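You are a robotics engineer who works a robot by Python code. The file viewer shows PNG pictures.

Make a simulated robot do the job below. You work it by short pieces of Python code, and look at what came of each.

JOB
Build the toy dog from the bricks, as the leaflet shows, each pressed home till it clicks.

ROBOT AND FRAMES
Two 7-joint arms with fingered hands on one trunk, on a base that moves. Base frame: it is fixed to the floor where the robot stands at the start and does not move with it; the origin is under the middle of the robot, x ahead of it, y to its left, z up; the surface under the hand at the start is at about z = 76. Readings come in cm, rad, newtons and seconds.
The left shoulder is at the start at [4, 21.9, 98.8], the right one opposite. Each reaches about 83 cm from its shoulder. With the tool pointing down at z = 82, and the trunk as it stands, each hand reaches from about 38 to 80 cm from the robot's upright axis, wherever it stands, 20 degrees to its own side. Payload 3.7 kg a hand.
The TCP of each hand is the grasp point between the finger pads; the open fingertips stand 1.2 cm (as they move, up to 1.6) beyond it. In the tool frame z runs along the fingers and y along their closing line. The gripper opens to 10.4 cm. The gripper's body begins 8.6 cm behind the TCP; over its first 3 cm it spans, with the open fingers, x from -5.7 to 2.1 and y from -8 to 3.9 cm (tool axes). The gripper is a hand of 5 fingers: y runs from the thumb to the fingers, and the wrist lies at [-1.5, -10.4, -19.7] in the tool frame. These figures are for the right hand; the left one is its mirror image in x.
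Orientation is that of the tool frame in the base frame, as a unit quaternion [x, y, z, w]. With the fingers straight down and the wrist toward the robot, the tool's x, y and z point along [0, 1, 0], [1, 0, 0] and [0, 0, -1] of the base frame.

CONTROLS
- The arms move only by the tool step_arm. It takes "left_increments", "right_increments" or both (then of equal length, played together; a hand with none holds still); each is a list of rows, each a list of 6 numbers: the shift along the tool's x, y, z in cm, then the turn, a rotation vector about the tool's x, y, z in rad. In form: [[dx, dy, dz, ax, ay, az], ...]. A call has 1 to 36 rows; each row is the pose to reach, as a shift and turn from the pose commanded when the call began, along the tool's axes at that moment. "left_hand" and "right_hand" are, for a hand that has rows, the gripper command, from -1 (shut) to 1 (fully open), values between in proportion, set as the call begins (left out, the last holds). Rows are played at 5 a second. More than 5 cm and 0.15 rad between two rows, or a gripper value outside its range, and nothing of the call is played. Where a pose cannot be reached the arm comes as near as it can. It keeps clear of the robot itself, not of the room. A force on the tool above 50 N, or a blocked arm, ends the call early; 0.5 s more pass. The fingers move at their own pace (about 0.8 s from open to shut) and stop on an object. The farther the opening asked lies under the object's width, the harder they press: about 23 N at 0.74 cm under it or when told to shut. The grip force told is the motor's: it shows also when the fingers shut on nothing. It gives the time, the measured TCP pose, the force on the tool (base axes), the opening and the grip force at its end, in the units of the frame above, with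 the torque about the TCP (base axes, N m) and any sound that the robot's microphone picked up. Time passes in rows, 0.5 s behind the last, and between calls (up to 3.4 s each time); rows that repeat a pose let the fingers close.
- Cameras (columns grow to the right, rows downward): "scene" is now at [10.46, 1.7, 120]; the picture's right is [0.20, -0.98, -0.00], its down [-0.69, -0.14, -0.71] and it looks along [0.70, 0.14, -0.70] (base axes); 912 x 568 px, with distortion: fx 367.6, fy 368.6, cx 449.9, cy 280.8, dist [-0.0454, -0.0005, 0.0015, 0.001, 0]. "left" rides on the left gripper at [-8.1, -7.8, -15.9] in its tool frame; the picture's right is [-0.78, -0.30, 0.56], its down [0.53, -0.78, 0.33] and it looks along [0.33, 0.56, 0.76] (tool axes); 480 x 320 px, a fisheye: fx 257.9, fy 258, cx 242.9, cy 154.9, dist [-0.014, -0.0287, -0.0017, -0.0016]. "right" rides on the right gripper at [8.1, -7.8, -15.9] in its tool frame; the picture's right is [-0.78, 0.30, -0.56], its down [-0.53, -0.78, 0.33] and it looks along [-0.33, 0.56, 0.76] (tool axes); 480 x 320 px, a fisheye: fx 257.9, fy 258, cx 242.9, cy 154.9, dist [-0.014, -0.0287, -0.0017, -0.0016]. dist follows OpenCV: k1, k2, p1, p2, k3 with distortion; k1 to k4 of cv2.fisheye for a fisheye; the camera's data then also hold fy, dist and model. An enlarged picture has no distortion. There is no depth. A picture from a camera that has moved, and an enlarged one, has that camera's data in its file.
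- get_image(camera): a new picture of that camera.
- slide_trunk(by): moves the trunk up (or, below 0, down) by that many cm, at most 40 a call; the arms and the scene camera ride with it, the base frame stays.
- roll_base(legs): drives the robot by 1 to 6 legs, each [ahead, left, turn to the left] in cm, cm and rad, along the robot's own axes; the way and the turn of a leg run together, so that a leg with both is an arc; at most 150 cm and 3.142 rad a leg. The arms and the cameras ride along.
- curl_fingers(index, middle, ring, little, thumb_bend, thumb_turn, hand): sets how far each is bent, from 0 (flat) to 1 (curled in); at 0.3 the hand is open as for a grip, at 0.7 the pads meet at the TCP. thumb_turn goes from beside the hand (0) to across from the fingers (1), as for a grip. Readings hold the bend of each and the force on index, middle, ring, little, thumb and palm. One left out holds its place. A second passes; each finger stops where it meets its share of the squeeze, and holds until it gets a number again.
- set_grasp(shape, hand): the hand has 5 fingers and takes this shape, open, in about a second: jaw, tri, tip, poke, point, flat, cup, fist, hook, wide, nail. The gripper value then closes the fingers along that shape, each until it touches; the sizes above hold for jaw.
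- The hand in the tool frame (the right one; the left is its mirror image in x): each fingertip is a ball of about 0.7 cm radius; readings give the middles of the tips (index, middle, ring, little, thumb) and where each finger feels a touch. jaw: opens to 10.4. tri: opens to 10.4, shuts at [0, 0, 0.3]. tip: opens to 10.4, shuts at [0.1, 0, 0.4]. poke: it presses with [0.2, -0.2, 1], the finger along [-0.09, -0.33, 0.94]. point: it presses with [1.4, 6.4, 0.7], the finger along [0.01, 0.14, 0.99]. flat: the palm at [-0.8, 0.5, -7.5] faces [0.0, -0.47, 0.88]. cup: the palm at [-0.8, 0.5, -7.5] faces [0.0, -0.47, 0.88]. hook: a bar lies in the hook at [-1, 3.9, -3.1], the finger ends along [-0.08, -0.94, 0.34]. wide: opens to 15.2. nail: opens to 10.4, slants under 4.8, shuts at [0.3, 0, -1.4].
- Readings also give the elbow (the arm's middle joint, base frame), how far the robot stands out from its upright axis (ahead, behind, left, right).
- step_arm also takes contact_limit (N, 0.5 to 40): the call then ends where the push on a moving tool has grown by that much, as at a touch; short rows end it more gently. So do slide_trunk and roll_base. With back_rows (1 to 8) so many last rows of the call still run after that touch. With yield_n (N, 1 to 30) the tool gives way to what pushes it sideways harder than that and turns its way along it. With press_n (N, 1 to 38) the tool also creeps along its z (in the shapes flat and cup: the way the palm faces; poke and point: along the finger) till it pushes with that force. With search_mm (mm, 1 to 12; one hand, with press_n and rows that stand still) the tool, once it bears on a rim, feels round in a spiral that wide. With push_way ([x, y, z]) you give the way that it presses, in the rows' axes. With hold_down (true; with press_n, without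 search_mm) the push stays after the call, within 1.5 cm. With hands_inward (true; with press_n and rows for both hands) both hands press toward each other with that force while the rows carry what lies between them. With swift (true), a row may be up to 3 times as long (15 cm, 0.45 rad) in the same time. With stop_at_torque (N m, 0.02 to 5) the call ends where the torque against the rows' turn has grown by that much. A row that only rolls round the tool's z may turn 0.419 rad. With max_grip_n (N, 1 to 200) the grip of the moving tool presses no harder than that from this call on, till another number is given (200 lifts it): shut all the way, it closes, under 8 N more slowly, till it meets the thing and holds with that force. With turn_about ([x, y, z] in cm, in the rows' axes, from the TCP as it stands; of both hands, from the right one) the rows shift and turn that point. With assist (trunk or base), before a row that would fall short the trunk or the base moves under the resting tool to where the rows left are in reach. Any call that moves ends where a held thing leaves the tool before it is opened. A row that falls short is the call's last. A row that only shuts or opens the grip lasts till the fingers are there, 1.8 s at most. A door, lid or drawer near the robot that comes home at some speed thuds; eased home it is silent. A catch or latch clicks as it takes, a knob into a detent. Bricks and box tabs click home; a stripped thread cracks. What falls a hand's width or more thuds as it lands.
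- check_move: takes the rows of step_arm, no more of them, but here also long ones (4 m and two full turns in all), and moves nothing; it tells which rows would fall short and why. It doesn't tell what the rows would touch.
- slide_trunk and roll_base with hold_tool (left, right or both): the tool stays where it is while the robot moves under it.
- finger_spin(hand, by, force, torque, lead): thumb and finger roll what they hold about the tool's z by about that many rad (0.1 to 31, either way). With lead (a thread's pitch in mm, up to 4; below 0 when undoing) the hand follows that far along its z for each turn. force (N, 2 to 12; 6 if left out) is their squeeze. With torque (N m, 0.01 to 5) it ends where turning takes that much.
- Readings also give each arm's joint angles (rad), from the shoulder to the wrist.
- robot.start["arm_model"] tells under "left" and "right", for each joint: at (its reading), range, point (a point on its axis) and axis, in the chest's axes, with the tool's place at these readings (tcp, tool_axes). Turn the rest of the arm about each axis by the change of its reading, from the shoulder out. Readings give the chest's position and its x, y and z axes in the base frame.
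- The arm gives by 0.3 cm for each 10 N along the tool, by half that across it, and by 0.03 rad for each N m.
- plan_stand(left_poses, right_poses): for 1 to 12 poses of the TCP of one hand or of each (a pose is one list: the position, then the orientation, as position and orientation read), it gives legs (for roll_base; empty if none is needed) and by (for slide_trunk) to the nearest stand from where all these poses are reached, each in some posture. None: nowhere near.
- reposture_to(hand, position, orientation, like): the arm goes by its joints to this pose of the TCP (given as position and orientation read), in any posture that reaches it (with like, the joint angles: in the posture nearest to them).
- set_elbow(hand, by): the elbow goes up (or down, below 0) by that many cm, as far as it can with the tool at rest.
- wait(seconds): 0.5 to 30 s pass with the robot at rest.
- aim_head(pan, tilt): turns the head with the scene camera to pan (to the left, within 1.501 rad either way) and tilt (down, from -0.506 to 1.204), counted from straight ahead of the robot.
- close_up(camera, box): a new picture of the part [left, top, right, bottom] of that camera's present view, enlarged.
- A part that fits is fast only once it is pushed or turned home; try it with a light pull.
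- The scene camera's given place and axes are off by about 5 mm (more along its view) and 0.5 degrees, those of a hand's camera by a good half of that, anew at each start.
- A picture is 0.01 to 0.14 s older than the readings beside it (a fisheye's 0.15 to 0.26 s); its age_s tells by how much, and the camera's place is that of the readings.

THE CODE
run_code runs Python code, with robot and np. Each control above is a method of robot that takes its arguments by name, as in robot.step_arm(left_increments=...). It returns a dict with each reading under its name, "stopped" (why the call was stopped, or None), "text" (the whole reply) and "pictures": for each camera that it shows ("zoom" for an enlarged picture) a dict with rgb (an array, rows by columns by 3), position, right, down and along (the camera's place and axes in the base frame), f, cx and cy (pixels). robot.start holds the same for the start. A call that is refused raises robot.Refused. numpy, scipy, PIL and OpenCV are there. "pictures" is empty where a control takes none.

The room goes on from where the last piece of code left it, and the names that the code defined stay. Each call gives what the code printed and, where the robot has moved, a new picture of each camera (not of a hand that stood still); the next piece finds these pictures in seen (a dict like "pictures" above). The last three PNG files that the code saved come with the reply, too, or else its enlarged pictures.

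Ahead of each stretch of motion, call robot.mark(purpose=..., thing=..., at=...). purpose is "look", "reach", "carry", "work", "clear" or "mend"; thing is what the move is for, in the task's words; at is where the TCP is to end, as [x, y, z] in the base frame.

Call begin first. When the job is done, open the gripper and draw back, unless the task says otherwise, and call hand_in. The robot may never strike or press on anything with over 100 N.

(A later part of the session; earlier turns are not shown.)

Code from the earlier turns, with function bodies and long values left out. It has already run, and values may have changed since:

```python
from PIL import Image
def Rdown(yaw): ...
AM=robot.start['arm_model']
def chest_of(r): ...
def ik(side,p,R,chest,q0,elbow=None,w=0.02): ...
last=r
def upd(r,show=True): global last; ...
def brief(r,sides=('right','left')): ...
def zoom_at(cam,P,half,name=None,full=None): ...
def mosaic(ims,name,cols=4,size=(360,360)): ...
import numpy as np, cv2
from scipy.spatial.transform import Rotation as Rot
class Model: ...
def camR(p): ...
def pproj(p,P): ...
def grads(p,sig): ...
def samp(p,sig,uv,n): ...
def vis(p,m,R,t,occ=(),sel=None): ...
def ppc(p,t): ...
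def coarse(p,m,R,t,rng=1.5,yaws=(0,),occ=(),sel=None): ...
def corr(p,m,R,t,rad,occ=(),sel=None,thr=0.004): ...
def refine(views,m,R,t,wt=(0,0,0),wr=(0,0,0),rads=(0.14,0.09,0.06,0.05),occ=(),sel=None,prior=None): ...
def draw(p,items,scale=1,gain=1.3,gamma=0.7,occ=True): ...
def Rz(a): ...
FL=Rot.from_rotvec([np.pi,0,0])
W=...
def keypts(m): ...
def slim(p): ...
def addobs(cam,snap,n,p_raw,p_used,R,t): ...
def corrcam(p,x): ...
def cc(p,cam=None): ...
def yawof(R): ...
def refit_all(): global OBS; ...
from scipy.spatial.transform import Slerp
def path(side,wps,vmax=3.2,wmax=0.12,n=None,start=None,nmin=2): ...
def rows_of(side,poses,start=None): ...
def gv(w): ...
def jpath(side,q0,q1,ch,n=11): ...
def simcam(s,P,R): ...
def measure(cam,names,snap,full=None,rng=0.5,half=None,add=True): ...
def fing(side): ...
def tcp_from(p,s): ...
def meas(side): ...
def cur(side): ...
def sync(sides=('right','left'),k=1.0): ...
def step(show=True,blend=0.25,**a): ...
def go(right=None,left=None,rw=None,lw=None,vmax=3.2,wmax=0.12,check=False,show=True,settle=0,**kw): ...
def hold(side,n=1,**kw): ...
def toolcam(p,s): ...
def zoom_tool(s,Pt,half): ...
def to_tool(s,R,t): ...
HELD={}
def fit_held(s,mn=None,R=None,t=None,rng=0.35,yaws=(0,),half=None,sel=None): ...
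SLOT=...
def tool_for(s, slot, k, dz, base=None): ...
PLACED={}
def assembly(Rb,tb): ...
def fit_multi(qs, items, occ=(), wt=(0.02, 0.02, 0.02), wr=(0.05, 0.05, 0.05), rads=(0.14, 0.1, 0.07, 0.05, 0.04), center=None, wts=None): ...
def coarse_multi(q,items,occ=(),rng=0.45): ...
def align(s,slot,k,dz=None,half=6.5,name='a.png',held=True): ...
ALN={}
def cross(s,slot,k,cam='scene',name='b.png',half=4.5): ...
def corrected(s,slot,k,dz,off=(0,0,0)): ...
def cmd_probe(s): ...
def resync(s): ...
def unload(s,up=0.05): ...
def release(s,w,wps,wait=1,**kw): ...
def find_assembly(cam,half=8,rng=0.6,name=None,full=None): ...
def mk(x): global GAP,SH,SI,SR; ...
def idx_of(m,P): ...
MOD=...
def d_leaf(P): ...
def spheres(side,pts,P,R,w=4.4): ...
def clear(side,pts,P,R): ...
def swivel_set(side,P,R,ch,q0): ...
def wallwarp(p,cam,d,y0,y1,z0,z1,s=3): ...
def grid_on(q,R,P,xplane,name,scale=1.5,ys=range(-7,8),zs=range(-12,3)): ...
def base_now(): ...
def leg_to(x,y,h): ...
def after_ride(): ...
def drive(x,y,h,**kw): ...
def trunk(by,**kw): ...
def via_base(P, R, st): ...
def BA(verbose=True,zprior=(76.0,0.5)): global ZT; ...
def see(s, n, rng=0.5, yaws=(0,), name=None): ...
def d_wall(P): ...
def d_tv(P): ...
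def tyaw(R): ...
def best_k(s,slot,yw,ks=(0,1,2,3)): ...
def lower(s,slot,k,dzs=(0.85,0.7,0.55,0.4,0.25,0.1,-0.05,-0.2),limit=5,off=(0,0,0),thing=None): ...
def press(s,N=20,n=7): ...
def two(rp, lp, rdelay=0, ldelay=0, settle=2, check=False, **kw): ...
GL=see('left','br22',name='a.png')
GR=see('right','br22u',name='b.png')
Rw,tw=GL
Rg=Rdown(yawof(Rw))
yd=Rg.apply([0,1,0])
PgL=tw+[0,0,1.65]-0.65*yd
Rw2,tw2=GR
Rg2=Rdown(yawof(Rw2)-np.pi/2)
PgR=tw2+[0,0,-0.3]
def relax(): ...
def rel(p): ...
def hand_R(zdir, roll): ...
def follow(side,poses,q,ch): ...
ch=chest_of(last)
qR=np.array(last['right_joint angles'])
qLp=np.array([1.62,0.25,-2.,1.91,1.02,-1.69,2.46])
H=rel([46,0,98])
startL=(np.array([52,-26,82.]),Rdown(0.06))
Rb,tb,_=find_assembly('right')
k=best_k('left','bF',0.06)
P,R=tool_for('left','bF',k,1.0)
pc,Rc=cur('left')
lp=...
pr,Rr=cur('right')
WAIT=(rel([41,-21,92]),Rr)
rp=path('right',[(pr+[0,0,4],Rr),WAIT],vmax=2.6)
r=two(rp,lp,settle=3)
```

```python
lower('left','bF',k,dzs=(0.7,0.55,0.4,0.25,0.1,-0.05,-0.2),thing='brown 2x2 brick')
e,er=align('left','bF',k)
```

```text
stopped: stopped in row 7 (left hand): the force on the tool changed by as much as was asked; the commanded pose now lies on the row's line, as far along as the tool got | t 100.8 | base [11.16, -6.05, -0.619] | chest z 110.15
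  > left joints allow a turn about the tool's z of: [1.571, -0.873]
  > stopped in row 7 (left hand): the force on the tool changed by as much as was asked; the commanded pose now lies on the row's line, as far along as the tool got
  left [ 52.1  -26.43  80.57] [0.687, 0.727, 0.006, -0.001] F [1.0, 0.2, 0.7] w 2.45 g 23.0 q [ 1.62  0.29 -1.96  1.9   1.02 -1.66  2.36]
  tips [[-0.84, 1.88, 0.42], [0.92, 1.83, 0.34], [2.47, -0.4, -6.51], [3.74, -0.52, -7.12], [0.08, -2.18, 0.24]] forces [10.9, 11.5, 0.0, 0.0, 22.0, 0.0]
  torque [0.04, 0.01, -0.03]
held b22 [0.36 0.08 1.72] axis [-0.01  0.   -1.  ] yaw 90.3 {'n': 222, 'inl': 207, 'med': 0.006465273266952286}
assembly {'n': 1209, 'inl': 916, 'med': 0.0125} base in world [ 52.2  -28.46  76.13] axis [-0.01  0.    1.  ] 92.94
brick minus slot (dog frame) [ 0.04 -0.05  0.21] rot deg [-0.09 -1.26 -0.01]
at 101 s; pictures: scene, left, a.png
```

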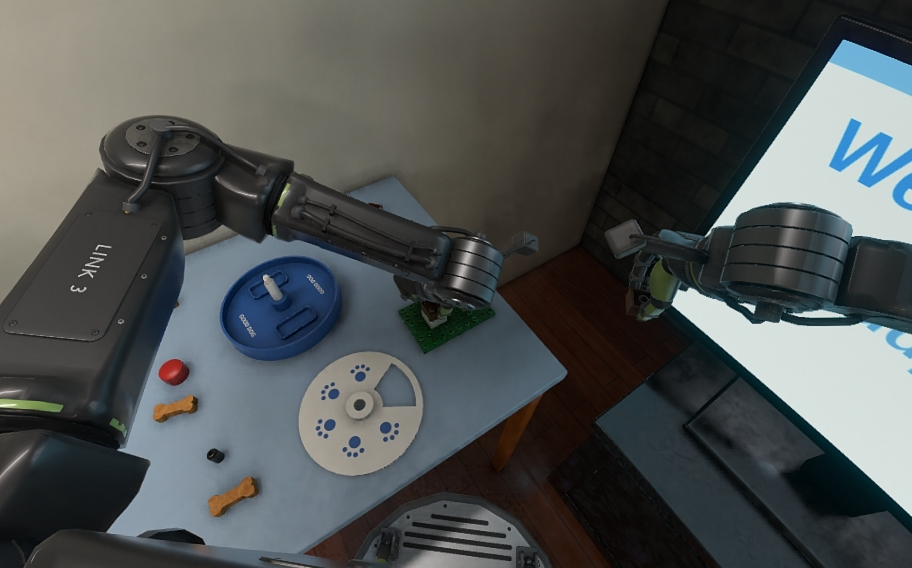

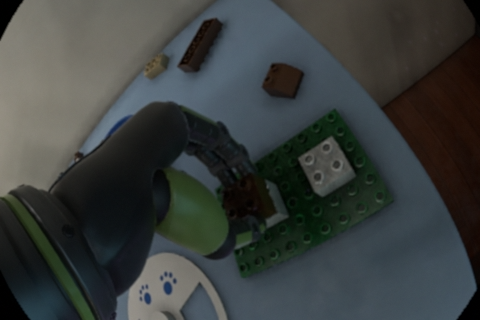

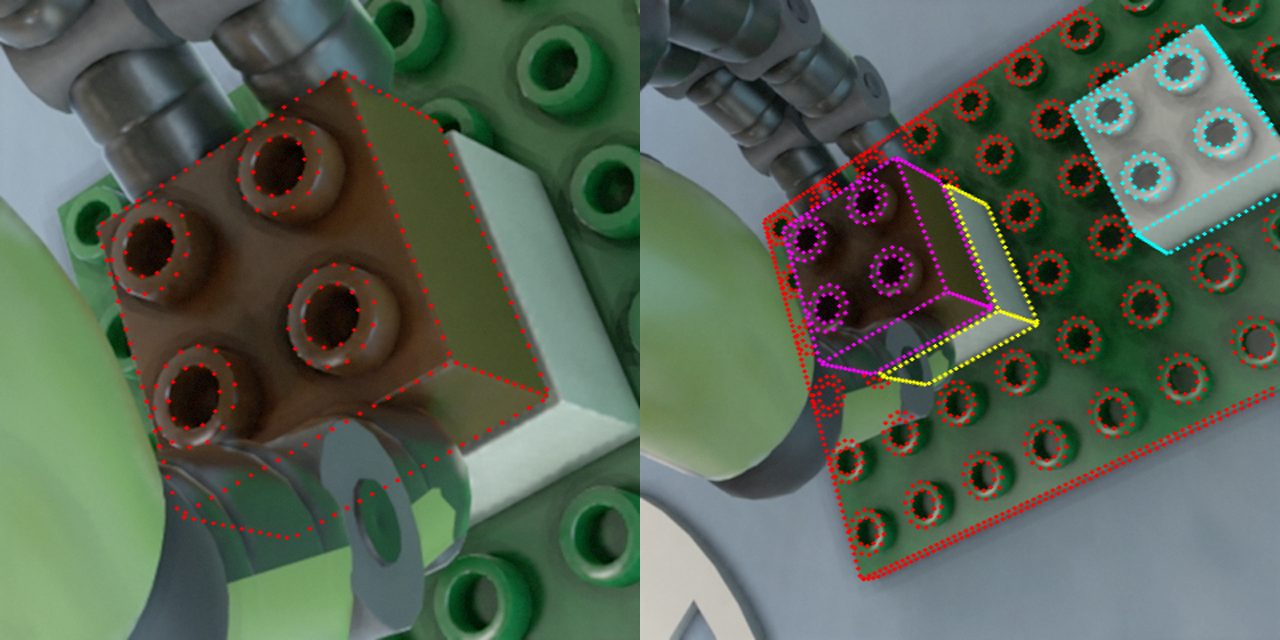

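```python
r=press('left',20)
e,er=align('left','bF',k)
```

```text
stopped: None | t 102.3 | base [11.16, -6.05, -0.619] | chest z 110.23
  > left joints allow a turn about the tool's z of: [1.745, -1.047]
  > heard: click
  left [ 52.13 -26.41  80.09] [0.688, 0.726, 0.005, 0.005] F [-0.9, 3.6, 20.0] w 2.47 g 23.1 q [ 1.61  0.28 -1.97  1.9   1.   -1.66  2.37]
  tips [[-0.87, 1.88, 0.36], [0.83, 1.94, 0.24], [2.47, -0.4, -6.51], [3.74, -0.52, -7.12], [0.11, -2.15, 0.11]] forces [11.8, 12.5, 0.0, 0.1, 25.4, 0.1]
  mean [-1.02, 2.53, 14.04] torque [-0.03, 0.1, 0.05]
held b22 [0.4  0.07 1.6 ] axis [ 0.    0.01 -1.  ] yaw 90.4 {'n': 218, 'inl': 204, 'med': 0.006834592425569235}
assembly {'n': 1187, 'inl': 882, 'med': 0.0133} base in world [ 52.25 -28.47  76.09] axis [-0.    0.01  1.  ] 92.74
brick minus slot (dog frame) [ 0.05 -0.07 -0.1 ] rot deg [-0.29 -0.25 -0.06]
at 102 s; pictures: scene, left, a.png
```

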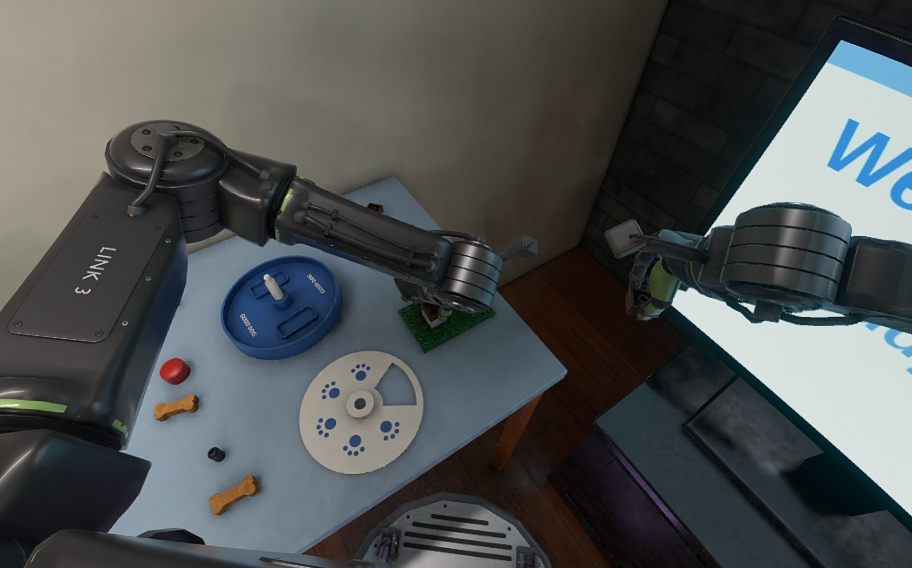

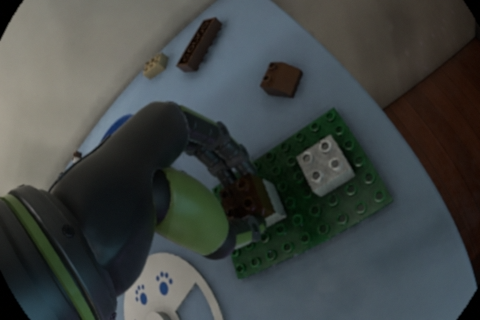

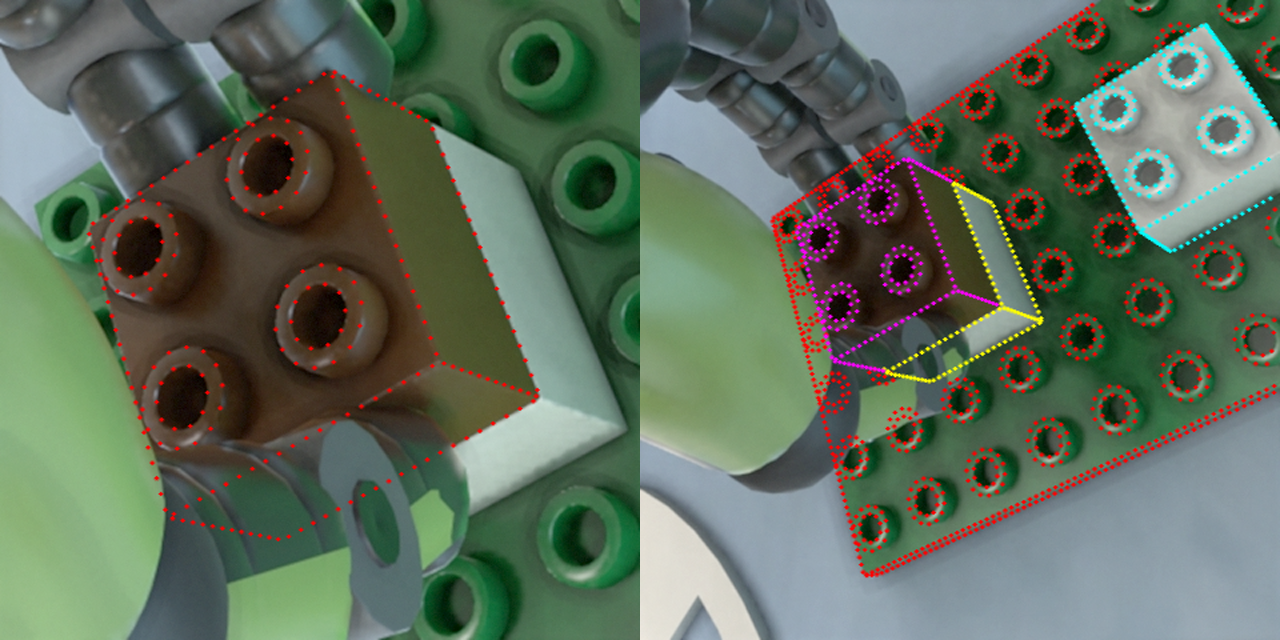

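```python
PLACED['bF']=('b22',k);tb,Rb=ALN['left'];W['base']=('base',Rz(yawof(Rb)),tb)
robot.mark(purpose='clear',thing='brown 2x2 brick',at=[52,-26,84])
unload('left',0.05);HELD.pop('left')
fit_held('right')
def taker_pose(giver,Pg,Rg,want,t_in=(0,0,1.7),ks=(0,1,2,3)):
    mn,Rh,th=HELD[giver];Rw,tw=Rg*Rh,Pg+Rg.apply(th)
    c=[(Rw*(Rz(j*np.pi/2)*FL).inv()) for j in ks];Rt=min(c,key=lambda R:(R.inv()*want).magnitude())
    return tw-Rt.apply(t_in),Rt
H=rel([46,-1,98]);Rr=hand_R([0,1,0],np.radians(10))
Pl,Rl_=taker_pose('right',H,Rr,hand_R([0,-1,0],np.radians(-80)));print(Pl,(Rl_.inv()*hand_R([0,-1,0],np.radians(-80))).magnitude())
pc,Rc=cur('left')
lp=path('left',[(pc+[0,0,4],Rc),(Pl+Rl_.apply([0,0,-8])+[0,0,-2],Slerp([0,1],Rot.concatenate([Rc,Rl_]))(0.75)),(Pl+Rl_.apply([0,0,-5]),Rl_)],wmax=0.115)
rp=path('right',[(H,Rr)],n=len(lp)-3)
two(rp,lp,rdelay=4,ldelay=1,check=True)
```

```text
stopped: None | t 102.9 | base [11.16, -6.06, -0.619] | chest z 110.19
  > left joints allow a turn about the tool's z of: [1.745, -0.873]
  left [ 52.1  -26.31  80.3 ] [0.688, 0.726, 0.005, 0.001] F [0.9, 1.1, 3.6] w 2.41 g 23.2 q [ 1.61  0.29 -1.96  1.9   1.01 -1.66  2.36]
held b22 [ 0.01 -0.02 -0.41] axis [-0.01 -0.01  1.  ] yaw 0.6 {'n': 218, 'inl': 198, 'med': 0.009695962999747586}
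[ 48.77 -32.5   97.99] 0.013193309611865864
21 rows; ['every row is in reach']
at 103 s; pictures: scene, 281_zoom.png
```

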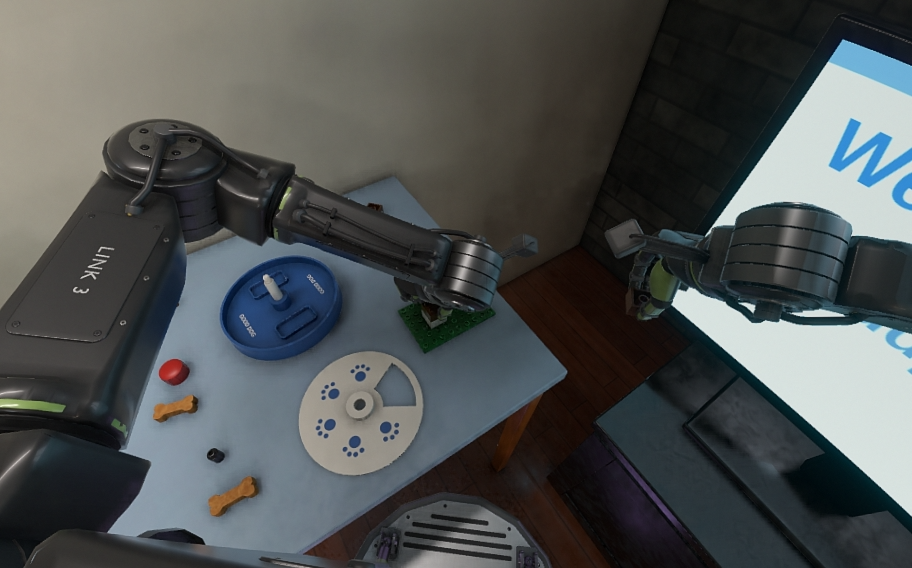

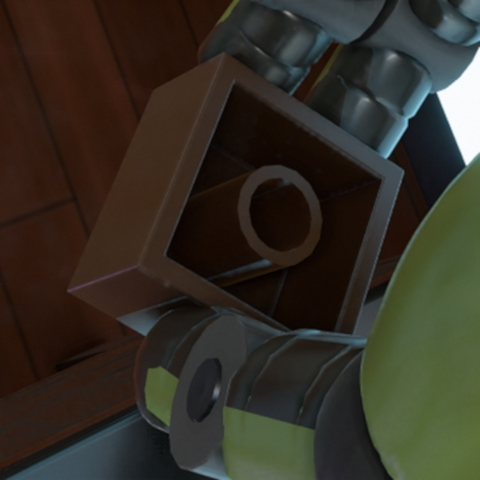

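```python
def hand_spheres(side,P,R,w=5.2):
    m=1 if side=='right' else -1
    L=[(-1.5,-10.4,-19.7,5),(-1.5,-7,-15.3,4.3),(-1.7,-3.5,-11.5,4.0),(-1.7,0.5,-9,3.3),(0.8,3.3,-7,1.4),(-1,3.5,-7,1.4),(-4,2.5,-6,1.8),(0.9,w/2+2.6,-3.5,1.1),(-0.9,w/2+2.6,-3.5,1.1),(0,-w/2-1.8,-4,1.5),(8.6,-8.6,-17,2.8),(4,-9.5,-18,1.5),(0.9,w/2+.7,.3,.8),(-.9,w/2+.7,.3,.8),(0,-w/2-.7,.3,.9),(0,0,1,2.2)]
    return np.array([(*(P+R.apply([m*x,y,z])),r) for x,y,z,r in L])
def gaps(rp,lp,rdelay=0,ldelay=0):
    R_=[cur('right')]*rdelay+rp;L_=[cur('left')]*ldelay+lp;out=[]
    for i in range(max(len(R_),len(L_))):
        a=hand_spheres('right',*R_[min(i,len(R_)-1)]);b=hand_spheres('left',*L_[min(i,len(L_)-1)])
        out.append((np.linalg.norm(a[:,None,:3]-b[None,:,:3],axis=2)-a[:,None,3]-b[None,:,3]).min())
    return np.round(out,1)
g=gaps(rp,lp,4,1);print(g)
if g[:-3].min()>3:
    robot.mark(purpose='carry',thing='upturned brown 2x2 brick, passed to the left hand to turn it over',at=H.tolist())
    r=two(rp,lp,rdelay=4,ldelay=1,left_hand=gv(5.6),settle=3);print(last['right_elbow'],d_tv(last['right_elbow'])-7,last['left_elbow']);fing('right')
    im1=fit_held('right');mn,Rh,th=HELD['right'];Pc,Rc=cur('right');W['inhand']=(mn,Rc*Rh,Pc+Rc.apply(th))
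    Rt,tt=to_tool('left',*W['inhand'][1:]);print(tt);im2=fit_held('left',mn,Rt,tt,rng=0.7);mosaic([im1,im2],'a.png',2,(480,480))
```

```text
[ 8.1  7.2  6.3  7.6  9.7 12.5 15.5 17.8 16.4 15.1 13.9 12.4 10.8  9.3  7.6  5.4  2.9  0.9 -0.1]
stopped: None | t 109.0 | base [11.16, -6.05, -0.619] | chest z 110.31
  > left joints allow a turn about the tool's z of: [6.283, -1.571]
  > right joints allow a turn about the tool's z of: [6.283, -2.269]
  right [ 48.04 -33.49  97.89] [0.599, 0.377, 0.653, -0.269] F [0.1, 0.6, 0.2] w 2.18 g 23.0 q [ 0.58  0.8  -0.9   2.05 -2.75  0.05 -1.17]
  left [ 51.63 -28.65  97.95] [-0.267, -0.654, 0.69, 0.158] F [-0.1, -0.5, -0.3] w 5.6 g 0.2 q [ 1.33  0.97 -1.34  1.91  2.02 -0.86  2.22]
[0.36, -52.05, 91.33] [11.42] [57.4, 18.7, 106.29]
  tips [[0.92, 1.86, 0.41], [-0.78, 1.82, 0.38], [-2.44, -0.44, -6.48], [-3.68, -0.48, -7.18], [0.03, -2.17, 0.32]] forces [10.8, 12.2, 0.0, 0.0, 23.0, 0.0]
held b22 [-0.02  0.04 -0.3 ] axis [ 0.02 -0.01  1.  ] yaw 0.1 {'n': 222, 'inl': 214, 'med': 0.004533175788363576}
[-0.01  0.04  6.52]
held b22 [0.41 0.08 6.38] axis [ 0.01 -0.02 -1.  ] yaw -89.9 {'n': 230, 'inl': 223, 'med': 0.0064535317633868175}
at 109 s; pictures: scene, right, left, a.png
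```

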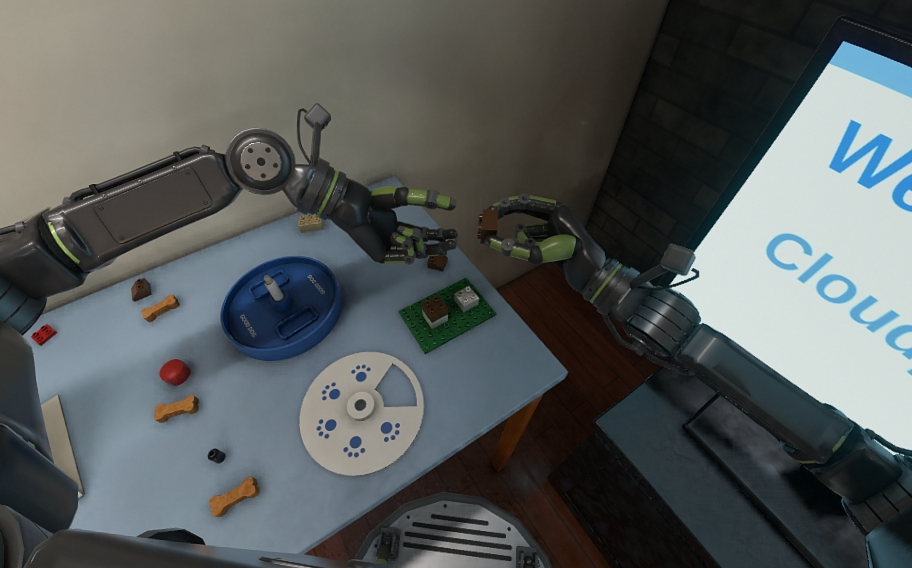

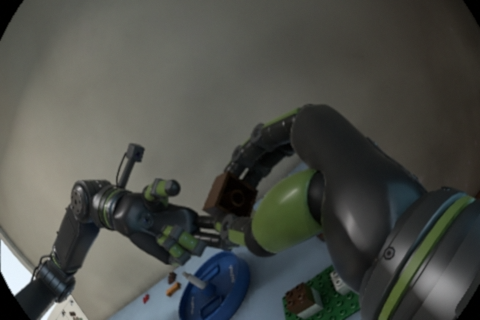

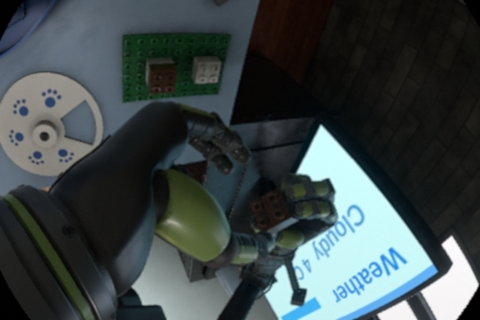

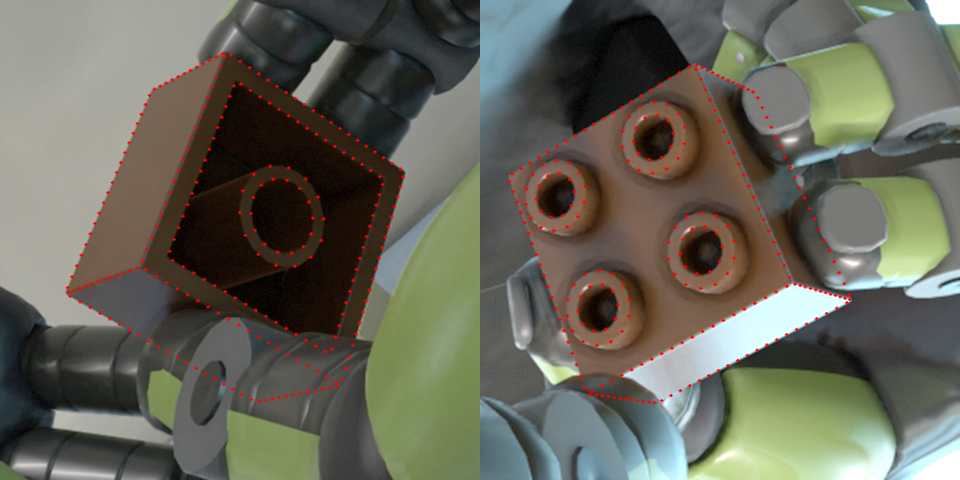

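```python
def approach_held(s,t_in,Rwant=None):
    mn,Rh,th=HELD[s];Pc,Rc=cur(s);Rw,tw=Rc*Rh,Pc+Rc.apply(th)
    Rq=min([Rz(j*np.pi/2)*FL for j in range(4)],key=lambda R:(R.inv()*Rh).magnitude())
    Rt=Rw*Rq.inv();return tw-Rt.apply(t_in),Rt,Rq
P,R,Rq=approach_held('left',(0.03,0,1.7))
wp=[(P+R.apply([0,0,-2.2]),R),(P,R)]
go(left=wp,vmax=1.4,check=True)
robot.mark(purpose='reach',thing='upturned brown 2x2 brick, in the right hand',at=P.tolist())
r=go(left=wp,vmax=1.4,contact_limit=4,settle=1);fing('left')
Image.fromarray(fit_held('left','b22',Rq,np.array([0.03,0,1.7]),rng=0.5)).save('a.png')
```

```text
5 rows; ['every row is in reach']
stopped: None | t 111.5 | base [11.16, -6.05, -0.619] | chest z 110.31
  > left joints allow a turn about the tool's z of: [6.283, -1.571]
  left [ 48.62 -32.14  97.91] [-0.266, -0.661, 0.685, 0.156] F [-0.9, -0.1, 0.6] w 5.6 g 0.1 q [ 1.37  0.86 -1.39  1.94  1.88 -0.81  2.41]
  tips [[-0.95, 3.5, 0.41], [0.93, 3.54, 0.42], [2.55, -0.74, -5.49], [3.65, -0.76, -6.2], [0.06, -3.55, 0.28]] forces [0.0, 0.1, 0.0, 0.0, 0.0, 0.1]
held b22 [-0.16  0.05  1.65] axis [ 0.01 -0.01 -1.  ] yaw -89.6 {'n': 223, 'inl': 213, 'med': 0.005480898431084355}
at 112 s; pictures: scene, left, a.png
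```

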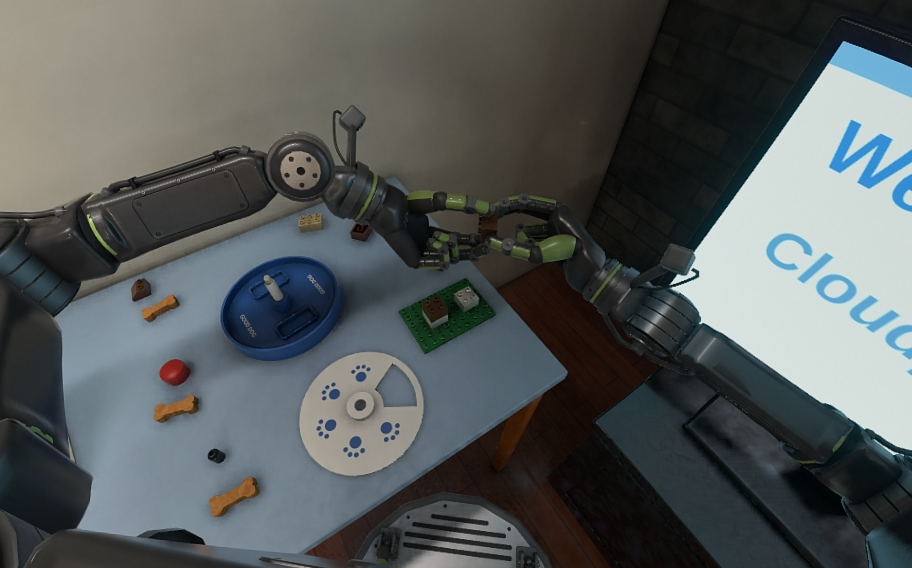

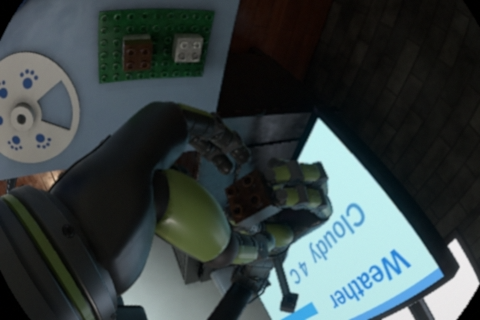

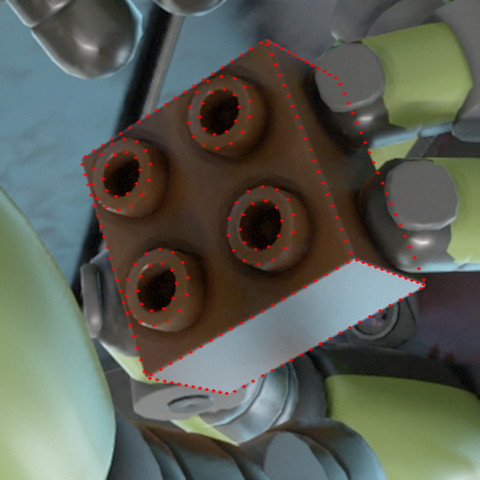

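```python
hold('left',1,left_hand=-1);fing('left');print(last.get('left_touch'));fing('right');print(last['right_wrist_force'])
Image.fromarray(fit_held('left')).save('a.png')
```

```text
stopped: None | t 113.4 | base [11.16, -6.05, -0.619] | chest z 110.31
  > left joints allow a turn about the tool's z of: [6.283, -1.571]
  left [ 48.63 -32.14  97.92] [-0.267, -0.66, 0.685, 0.155] F [-0.5, -0.4, -0.8] w 2.39 g 23.3 q [ 1.37  0.86 -1.39  1.94  1.88 -0.81  2.41]
  tips [[-0.9, 1.82, 0.35], [0.86, 1.79, 0.43], [2.51, -0.75, -5.99], [3.56, -0.7, -6.59], [0.03, -2.21, 0.25]] forces [11.2, 10.3, 0.0, 0.0, 21.1, 0.0]
[[-0.95, 1.4, 0.35], [0.86, 1.43, 0.41], None, None, [0.03, -1.73, 0.29]]
  tips [[0.92, 1.86, 0.41], [-0.78, 1.82, 0.38], [-2.44, -0.44, -6.48], [-3.68, -0.48, -7.18], [0.2, -2.25, 0.27]] forces [11.1, 10.7, 0.0, 0.1, 22.1, 0.0]
[-0.2, -0.3, -0.2]
held b22 [-0.12  0.05  1.69] axis [-0.   -0.01 -1.  ] yaw -90.7 {'n': 206, 'inl': 192, 'med': 0.006634034932154979}
at 113 s; pictures: scene, left, a.png
```

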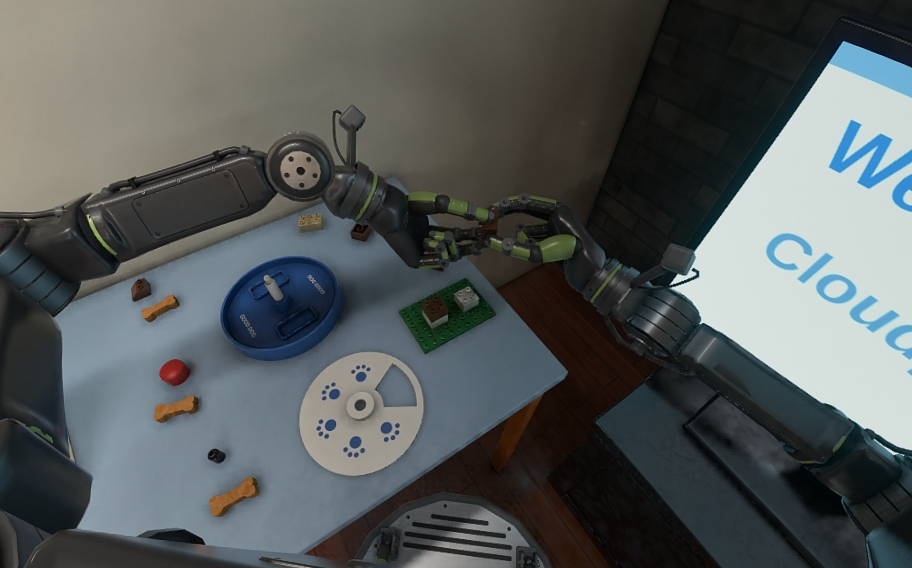

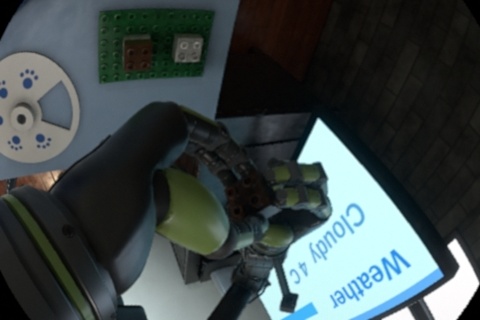

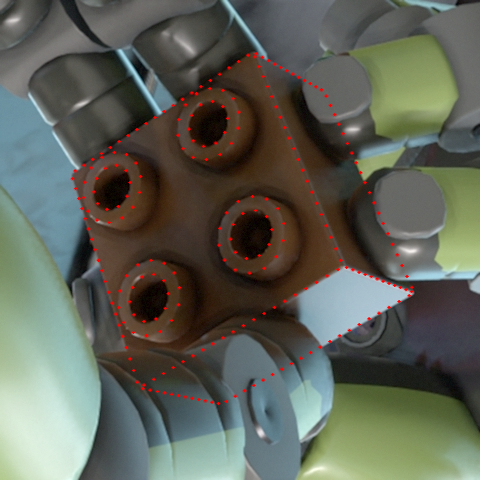

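```python
pr,Rr=cur('right');pc,Rc=cur('left')
WAIT=(rel([46,-19,98]),hand_R([0,1,0],np.radians(-15)))
rp=path('right',[(pr+Rr.apply([0,0,-4]),Rr),WAIT],vmax=2.6)
k=best_k('left','bR',0.06);P,R=tool_for('left','bR',k,1.0);print(k,P)
lp=path('left',[(P+[0,0.5,6],R),(P,R)],vmax=2.6,wmax=0.115)
print(gaps(rp,lp,2,5));two(rp,lp,rdelay=2,ldelay=5,check=True)
```

```text
1 [ 52.4  -32.35  81.3 ]
[-3.8 -3.8 -3.6 -1.3  1.   3.5  6.1  8.7 11.4 13.6 14.8 15.1 15.2 15.3 15.5 15.8 15.7 13.9 11.1  8.3  5.8  4.6  3.8  3.6]
26 rows; ['every row is in reach']
at 113 s; pictures: scene
```

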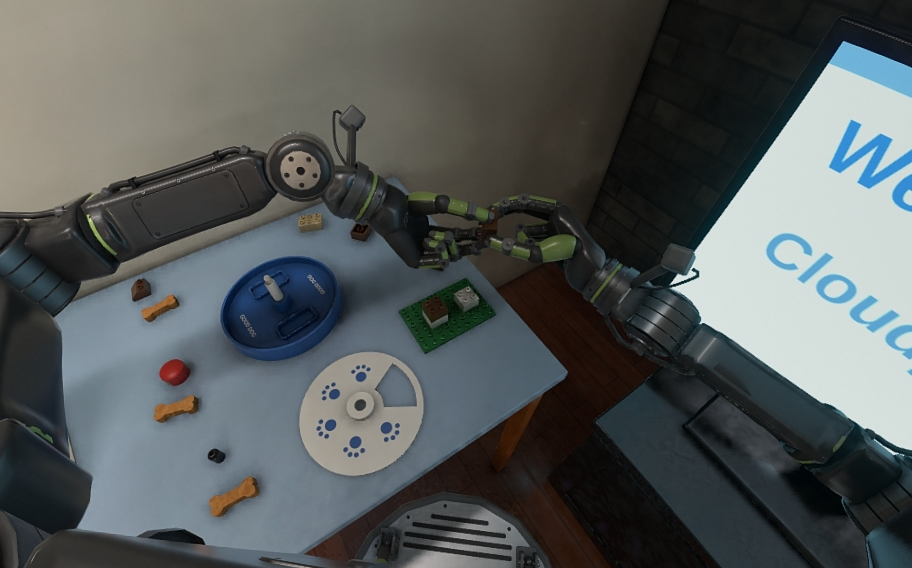

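```python
robot.mark(purpose='carry',thing='second brown 2x2 brick',at=P.tolist())
HELD.pop('right')
r=two(rp,lp,rdelay=2,ldelay=5,right_hand=gv(5.6),settle=3);print(last['right_elbow'],d_tv(last['right_elbow'])-7);fing('left')
e,er=align('left','bR',k)
```

```text
stopped: None | t 120.7 | base [11.16, -6.05, -0.619] | chest z 110.45
  > left joints allow a turn about the tool's z of: [1.571, -1.396]
  > right joints allow a turn about the tool's z of: [0.0, -2.793]
  right [ 37.46 -48.31  97.92] [0.666, 0.24, 0.58, -0.403] F [-0.3, 0.2, 0.2] w 5.67 g 0.0 q [ 1.5   1.39 -1.87  1.98 -2.85 -0.36 -0.33]
  left [ 52.43 -32.24  81.03] [0.692, 0.722, -0.002, -0.004] F [0.9, -0.6, 0.5] w 2.28 g 22.5 q [ 1.67  0.14 -1.99  1.67  1.11 -1.55  2.28]
[-10.08, -56.36, 109.48] [7.85]
  tips [[-0.77, 1.78, 0.4], [0.86, 1.79, 0.43], [2.43, -0.41, -6.52], [3.66, -0.46, -7.14], [0.03, -2.21, 0.25]] forces [11.7, 10.5, 0.0, 0.0, 22.2, 0.0]
held b22 [-0.07  0.    1.74] axis [ 0.    0.01 -1.  ] yaw -90.5 {'n': 215, 'inl': 207, 'med': 0.006246866568489189}
assembly {'n': 1099, 'inl': 780, 'med': 0.0146} base in world [ 52.25 -28.48  76.1 ] axis [-0.  0.  1.] 92.75
brick minus slot (dog frame) [0.07 0.03 0.86] rot deg [ 0.96 -0.16 -0.11]
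at 121 s; pictures: scene, right, left, a.png
```

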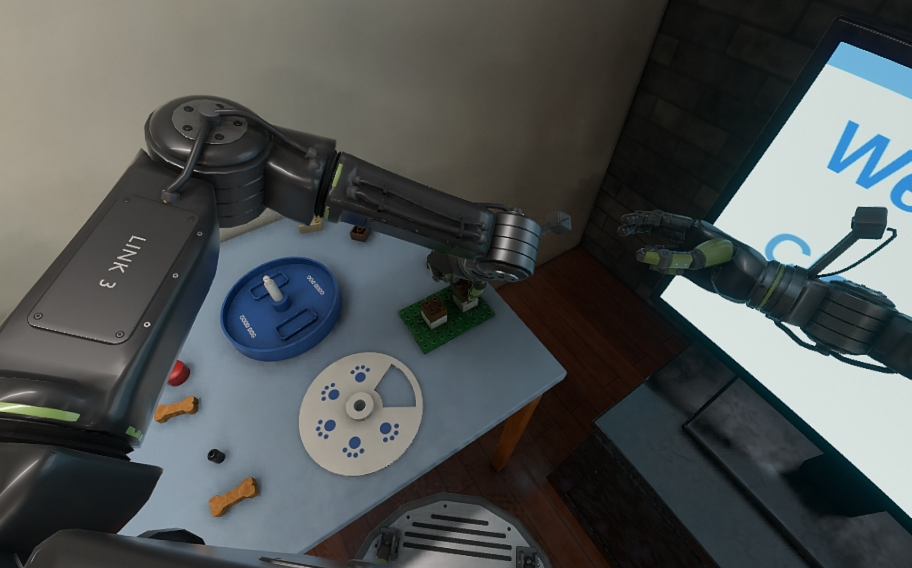

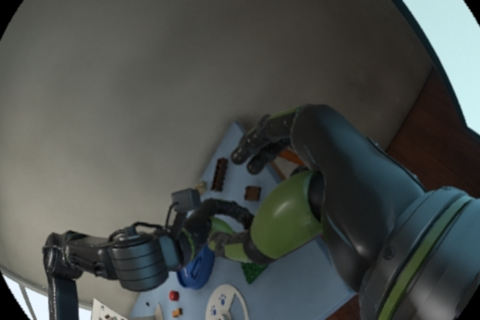

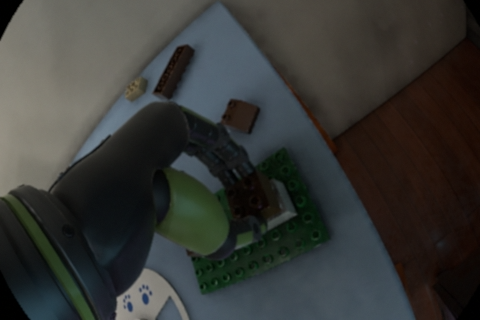

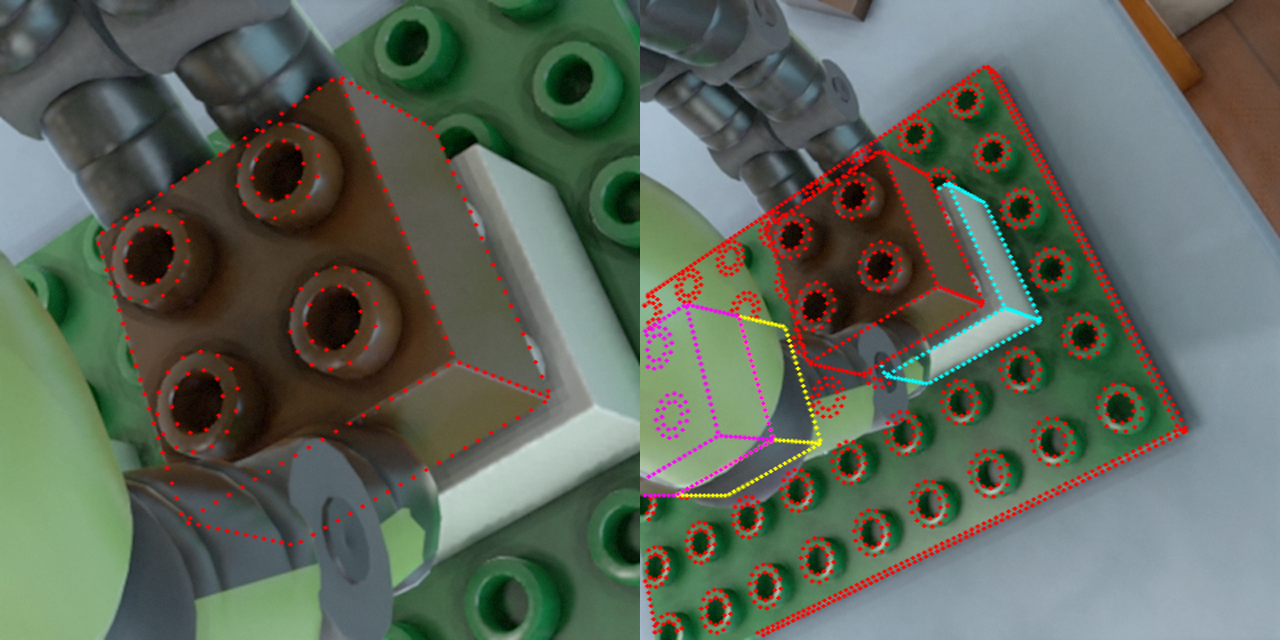

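```python
def started(e): return np.hypot(e[0],e[1])<0.12 and e[2]<0.35
lower('left','bR',k,dzs=(0.7,0.55,0.4,0.25,0.1,-0.05,-0.2),thing='second brown 2x2 brick')
e,er=align('left','bR',k)
if started(e):
    r=press('left',20);e,er=align('left','bR',k,name='b.png')
```

```text
stopped: stopped in row 7 (left hand): the force on the tool changed by as much as was asked; the commanded pose now lies on the row's line, as far along as the tool got | t 122.7 | base [11.16, -6.05, -0.619] | chest z 110.45
  > left joints allow a turn about the tool's z of: [1.571, -1.222]
  > stopped in row 7 (left hand): the force on the tool changed by as much as was asked; the commanded pose now lies on the row's line, as far along as the tool got
  left [ 52.47 -32.45  80.6 ] [0.692, 0.722, 0.001, 0.005] F [0.2, -0.2, 1.2] w 2.27 g 22.5 q [ 1.66  0.13 -2.    1.67  1.09 -1.55  2.3 ]
  tips [[-0.77, 1.78, 0.4], [0.86, 1.79, 0.43], [2.43, -0.41, -6.52], [3.66, -0.46, -7.14], [0.03, -2.21, 0.25]] forces [11.7, 10.7, 0.0, 0.0, 22.3, 0.0]
  torque [-0.01, 0.06, -0.03]
held b22 [-0.25 -0.25  1.42] axis [ 0.02  0.04 -1.  ] yaw -90.8 {'n': 216, 'inl': 188, 'med': 0.012129162658577785}
assembly {'n': 1070, 'inl': 764, 'med': 0.0149} base in world [ 52.23 -28.47  76.06] axis [-0.  0.  1.] 93.13
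brick minus slot (dog frame) [-0.18  0.22  0.58] rot deg [1.98 1.11 0.15]
at 123 s; pictures: scene, left, a.png
```

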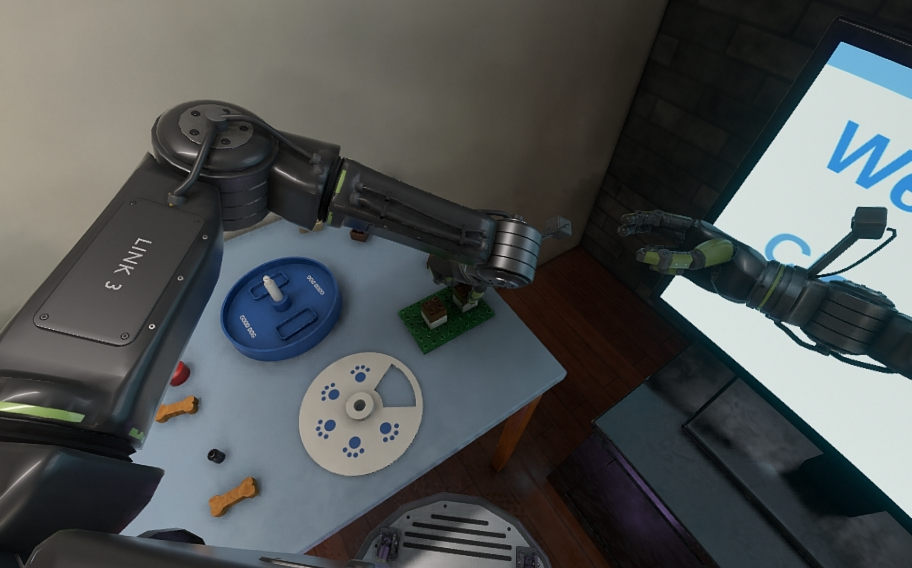

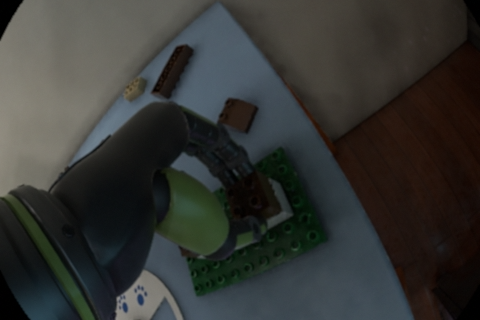

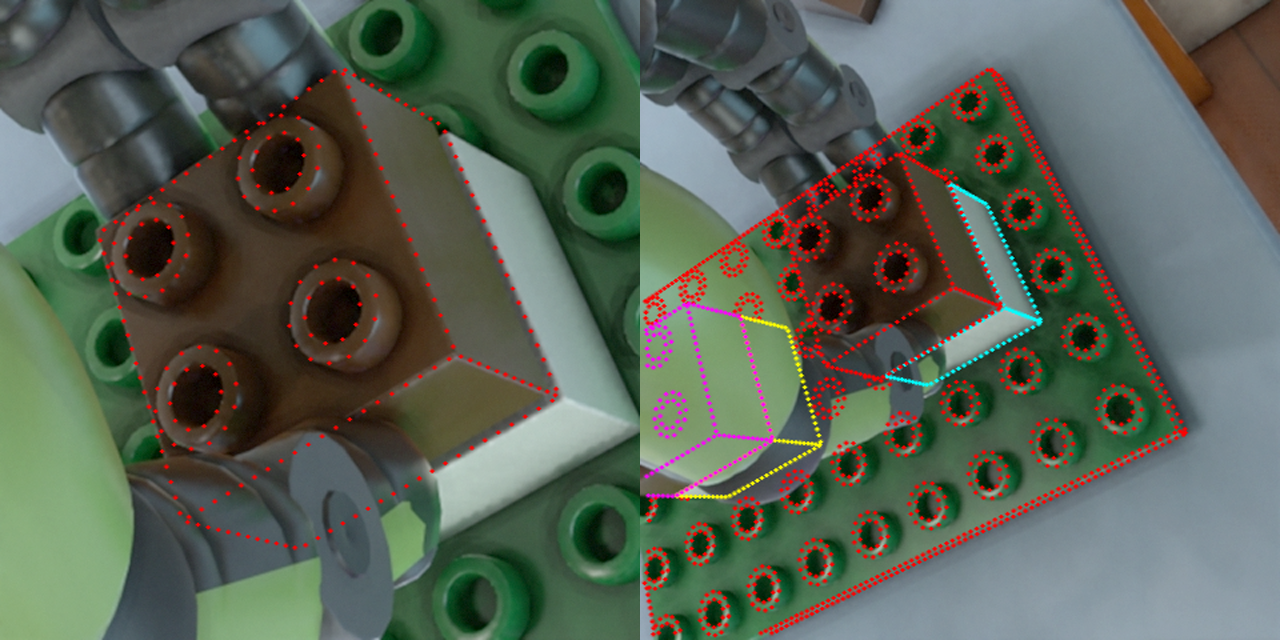

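```python
def fit_held(s,mn=None,R=None,t=None,rng=0.35,yaws=(0,),half=None,sel=None,wt=0.02,wr=0.05,rads=(0.14,0.1,0.07,0.05,0.04)):
    if mn is None: mn,R,t=HELD[s]
    m=MOD[mn];p=zoom_tool(s,t+R.apply([0,0,m.h/2]),half or np.hypot(m.a,m.b)+0.8);q=toolcam(p,s)
    R1,t1,sc=coarse(q,m,R,t,rng,yaws,sel=sel);R1,t1,inf=refine([q],m,R1,t1,wt=(wt,)*3,wr=(wr,)*3,sel=sel,rads=rads)
    HELD[s]=(mn,R1,t1)
    zz=R1.apply([0,0,1]);print('held',mn,t1,'axis',np.round(zz,3),'yaw',round(np.degrees(yawof(R1)),1),inf)
    return draw(q,[(m,R1,t1)])
NOBOT=lambda P,K:P[:,2]>0.25
def align(s,slot,k,near=False,half=6.5,name='a.png',held=True,sel=None):
    ims=[fit_held(s,rng=0.2,sel=sel or (NOBOT if near else None),wt=0.25 if near else 0.03,wr=0.5 if near else 0.05,rads=(0.1,0.07,0.05,0.04))] if held else []
    mn,Rh,th=HELD[s];occ=[(MOD[mn],Rh,th)]
    Rb,tb=to_tool(s,*W['base'][1:]);tgt=tb+Rb.apply(SLOT[slot]);top=SLOT[slot][2]
    q=toolcam(zoom_tool(s,tgt+Rb.apply([0,0,-min(top*0.4,3)]),half),s)
    tb=tb+coarse_multi(q,assembly(Rb,tb),occ)
    its=assembly(Rb,tb);dR,dt,c,inf=fit_multi([q],its,occ,center=tgt,wts=[1]+[1.5]*(len(its)-1))
    Rb,tb=dR*Rb,c+dR.apply(tb-c)+dt
    ims.append(draw(q,assembly(Rb,tb)+occ));mosaic(ims,name,2,(640,640))
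    Rs=Rb*Rz(k*np.pi/2);ts=tb+Rb.apply(SLOT[slot])
    e=Rb.inv().apply(th-ts);er=Rb.inv().apply((Rh*Rs.inv()).as_rotvec())
    Pc,Rc=cur(s);print('assembly',inf,'base in world',Pc+Rc.apply(tb),'axis',np.round((Rc*Rb).apply([0,0,1]),3),round(np.degrees(yawof(Rc*Rb)),2))
    print('brick minus slot (dog frame)',e,'rot deg',np.degrees(er))
    ALN[s]=(Pc+Rc.apply(tb),Rc*Rb);return e,er
HELD['left']=('b22',Rz(np.radians(-90.5))*FL,np.array([-0.07,0,1.72]))
e,er=align('left','bR',k,near=True)
if started(e):
    r=press('left',20);e,er=align('left','bR',k,near=True,name='b.png')
```

```text
held b22 [-0.08 -0.05  1.67] axis [-0.01  0.01 -1.  ] yaw -90.6 {'n': 178, 'inl': 172, 'med': 0.006444824935953381}
assembly {'n': 1066, 'inl': 760, 'med': 0.0151} base in world [ 52.23 -28.47  76.06] axis [-0.  0.  1.] 93.13
brick minus slot (dog frame) [-0.02  0.01  0.33] rot deg [ 0.38 -0.09 -0.13]
stopped: None | t 124.2 | base [11.16, -6.05, -0.619] | chest z 110.41
  > left joints allow a turn about the tool's z of: [1.571, -1.222]
  > heard: click
  left [ 52.51 -32.47  80.19] [0.692, 0.722, 0.001, 0.009] F [-0.7, 2.8, 19.0] w 2.48 g 22.9 q [ 1.64  0.13 -2.    1.66  1.07 -1.55  2.3 ]
  tips [[-0.77, 1.78, 0.4], [0.91, 1.79, 0.26], [2.43, -0.41, -6.52], [3.66, -0.46, -7.14], [-0.03, -2.25, 0.15]] forces [12.2, 11.9, 0.0, 0.1, 25.0, 0.1]
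  mean [-1.37, 2.26, 13.68] torque [-0.01, 0.07, 0.02]
held b22 [-0.02 -0.07  1.57] axis [-0.01  0.01 -1.  ] yaw -90.4 {'n': 182, 'inl': 177, 'med': 0.006409392512089873}
assembly {'n': 1062, 'inl': 752, 'med': 0.0156} base in world [ 52.25 -28.51  76.11] axis [-0.  0.  1.] 93.04
brick minus slot (dog frame) [-0.01 -0.01 -0.01] rot deg [-0.31  0.12 -0.21]
at 124 s; pictures: scene, left, a.png, b.png
```

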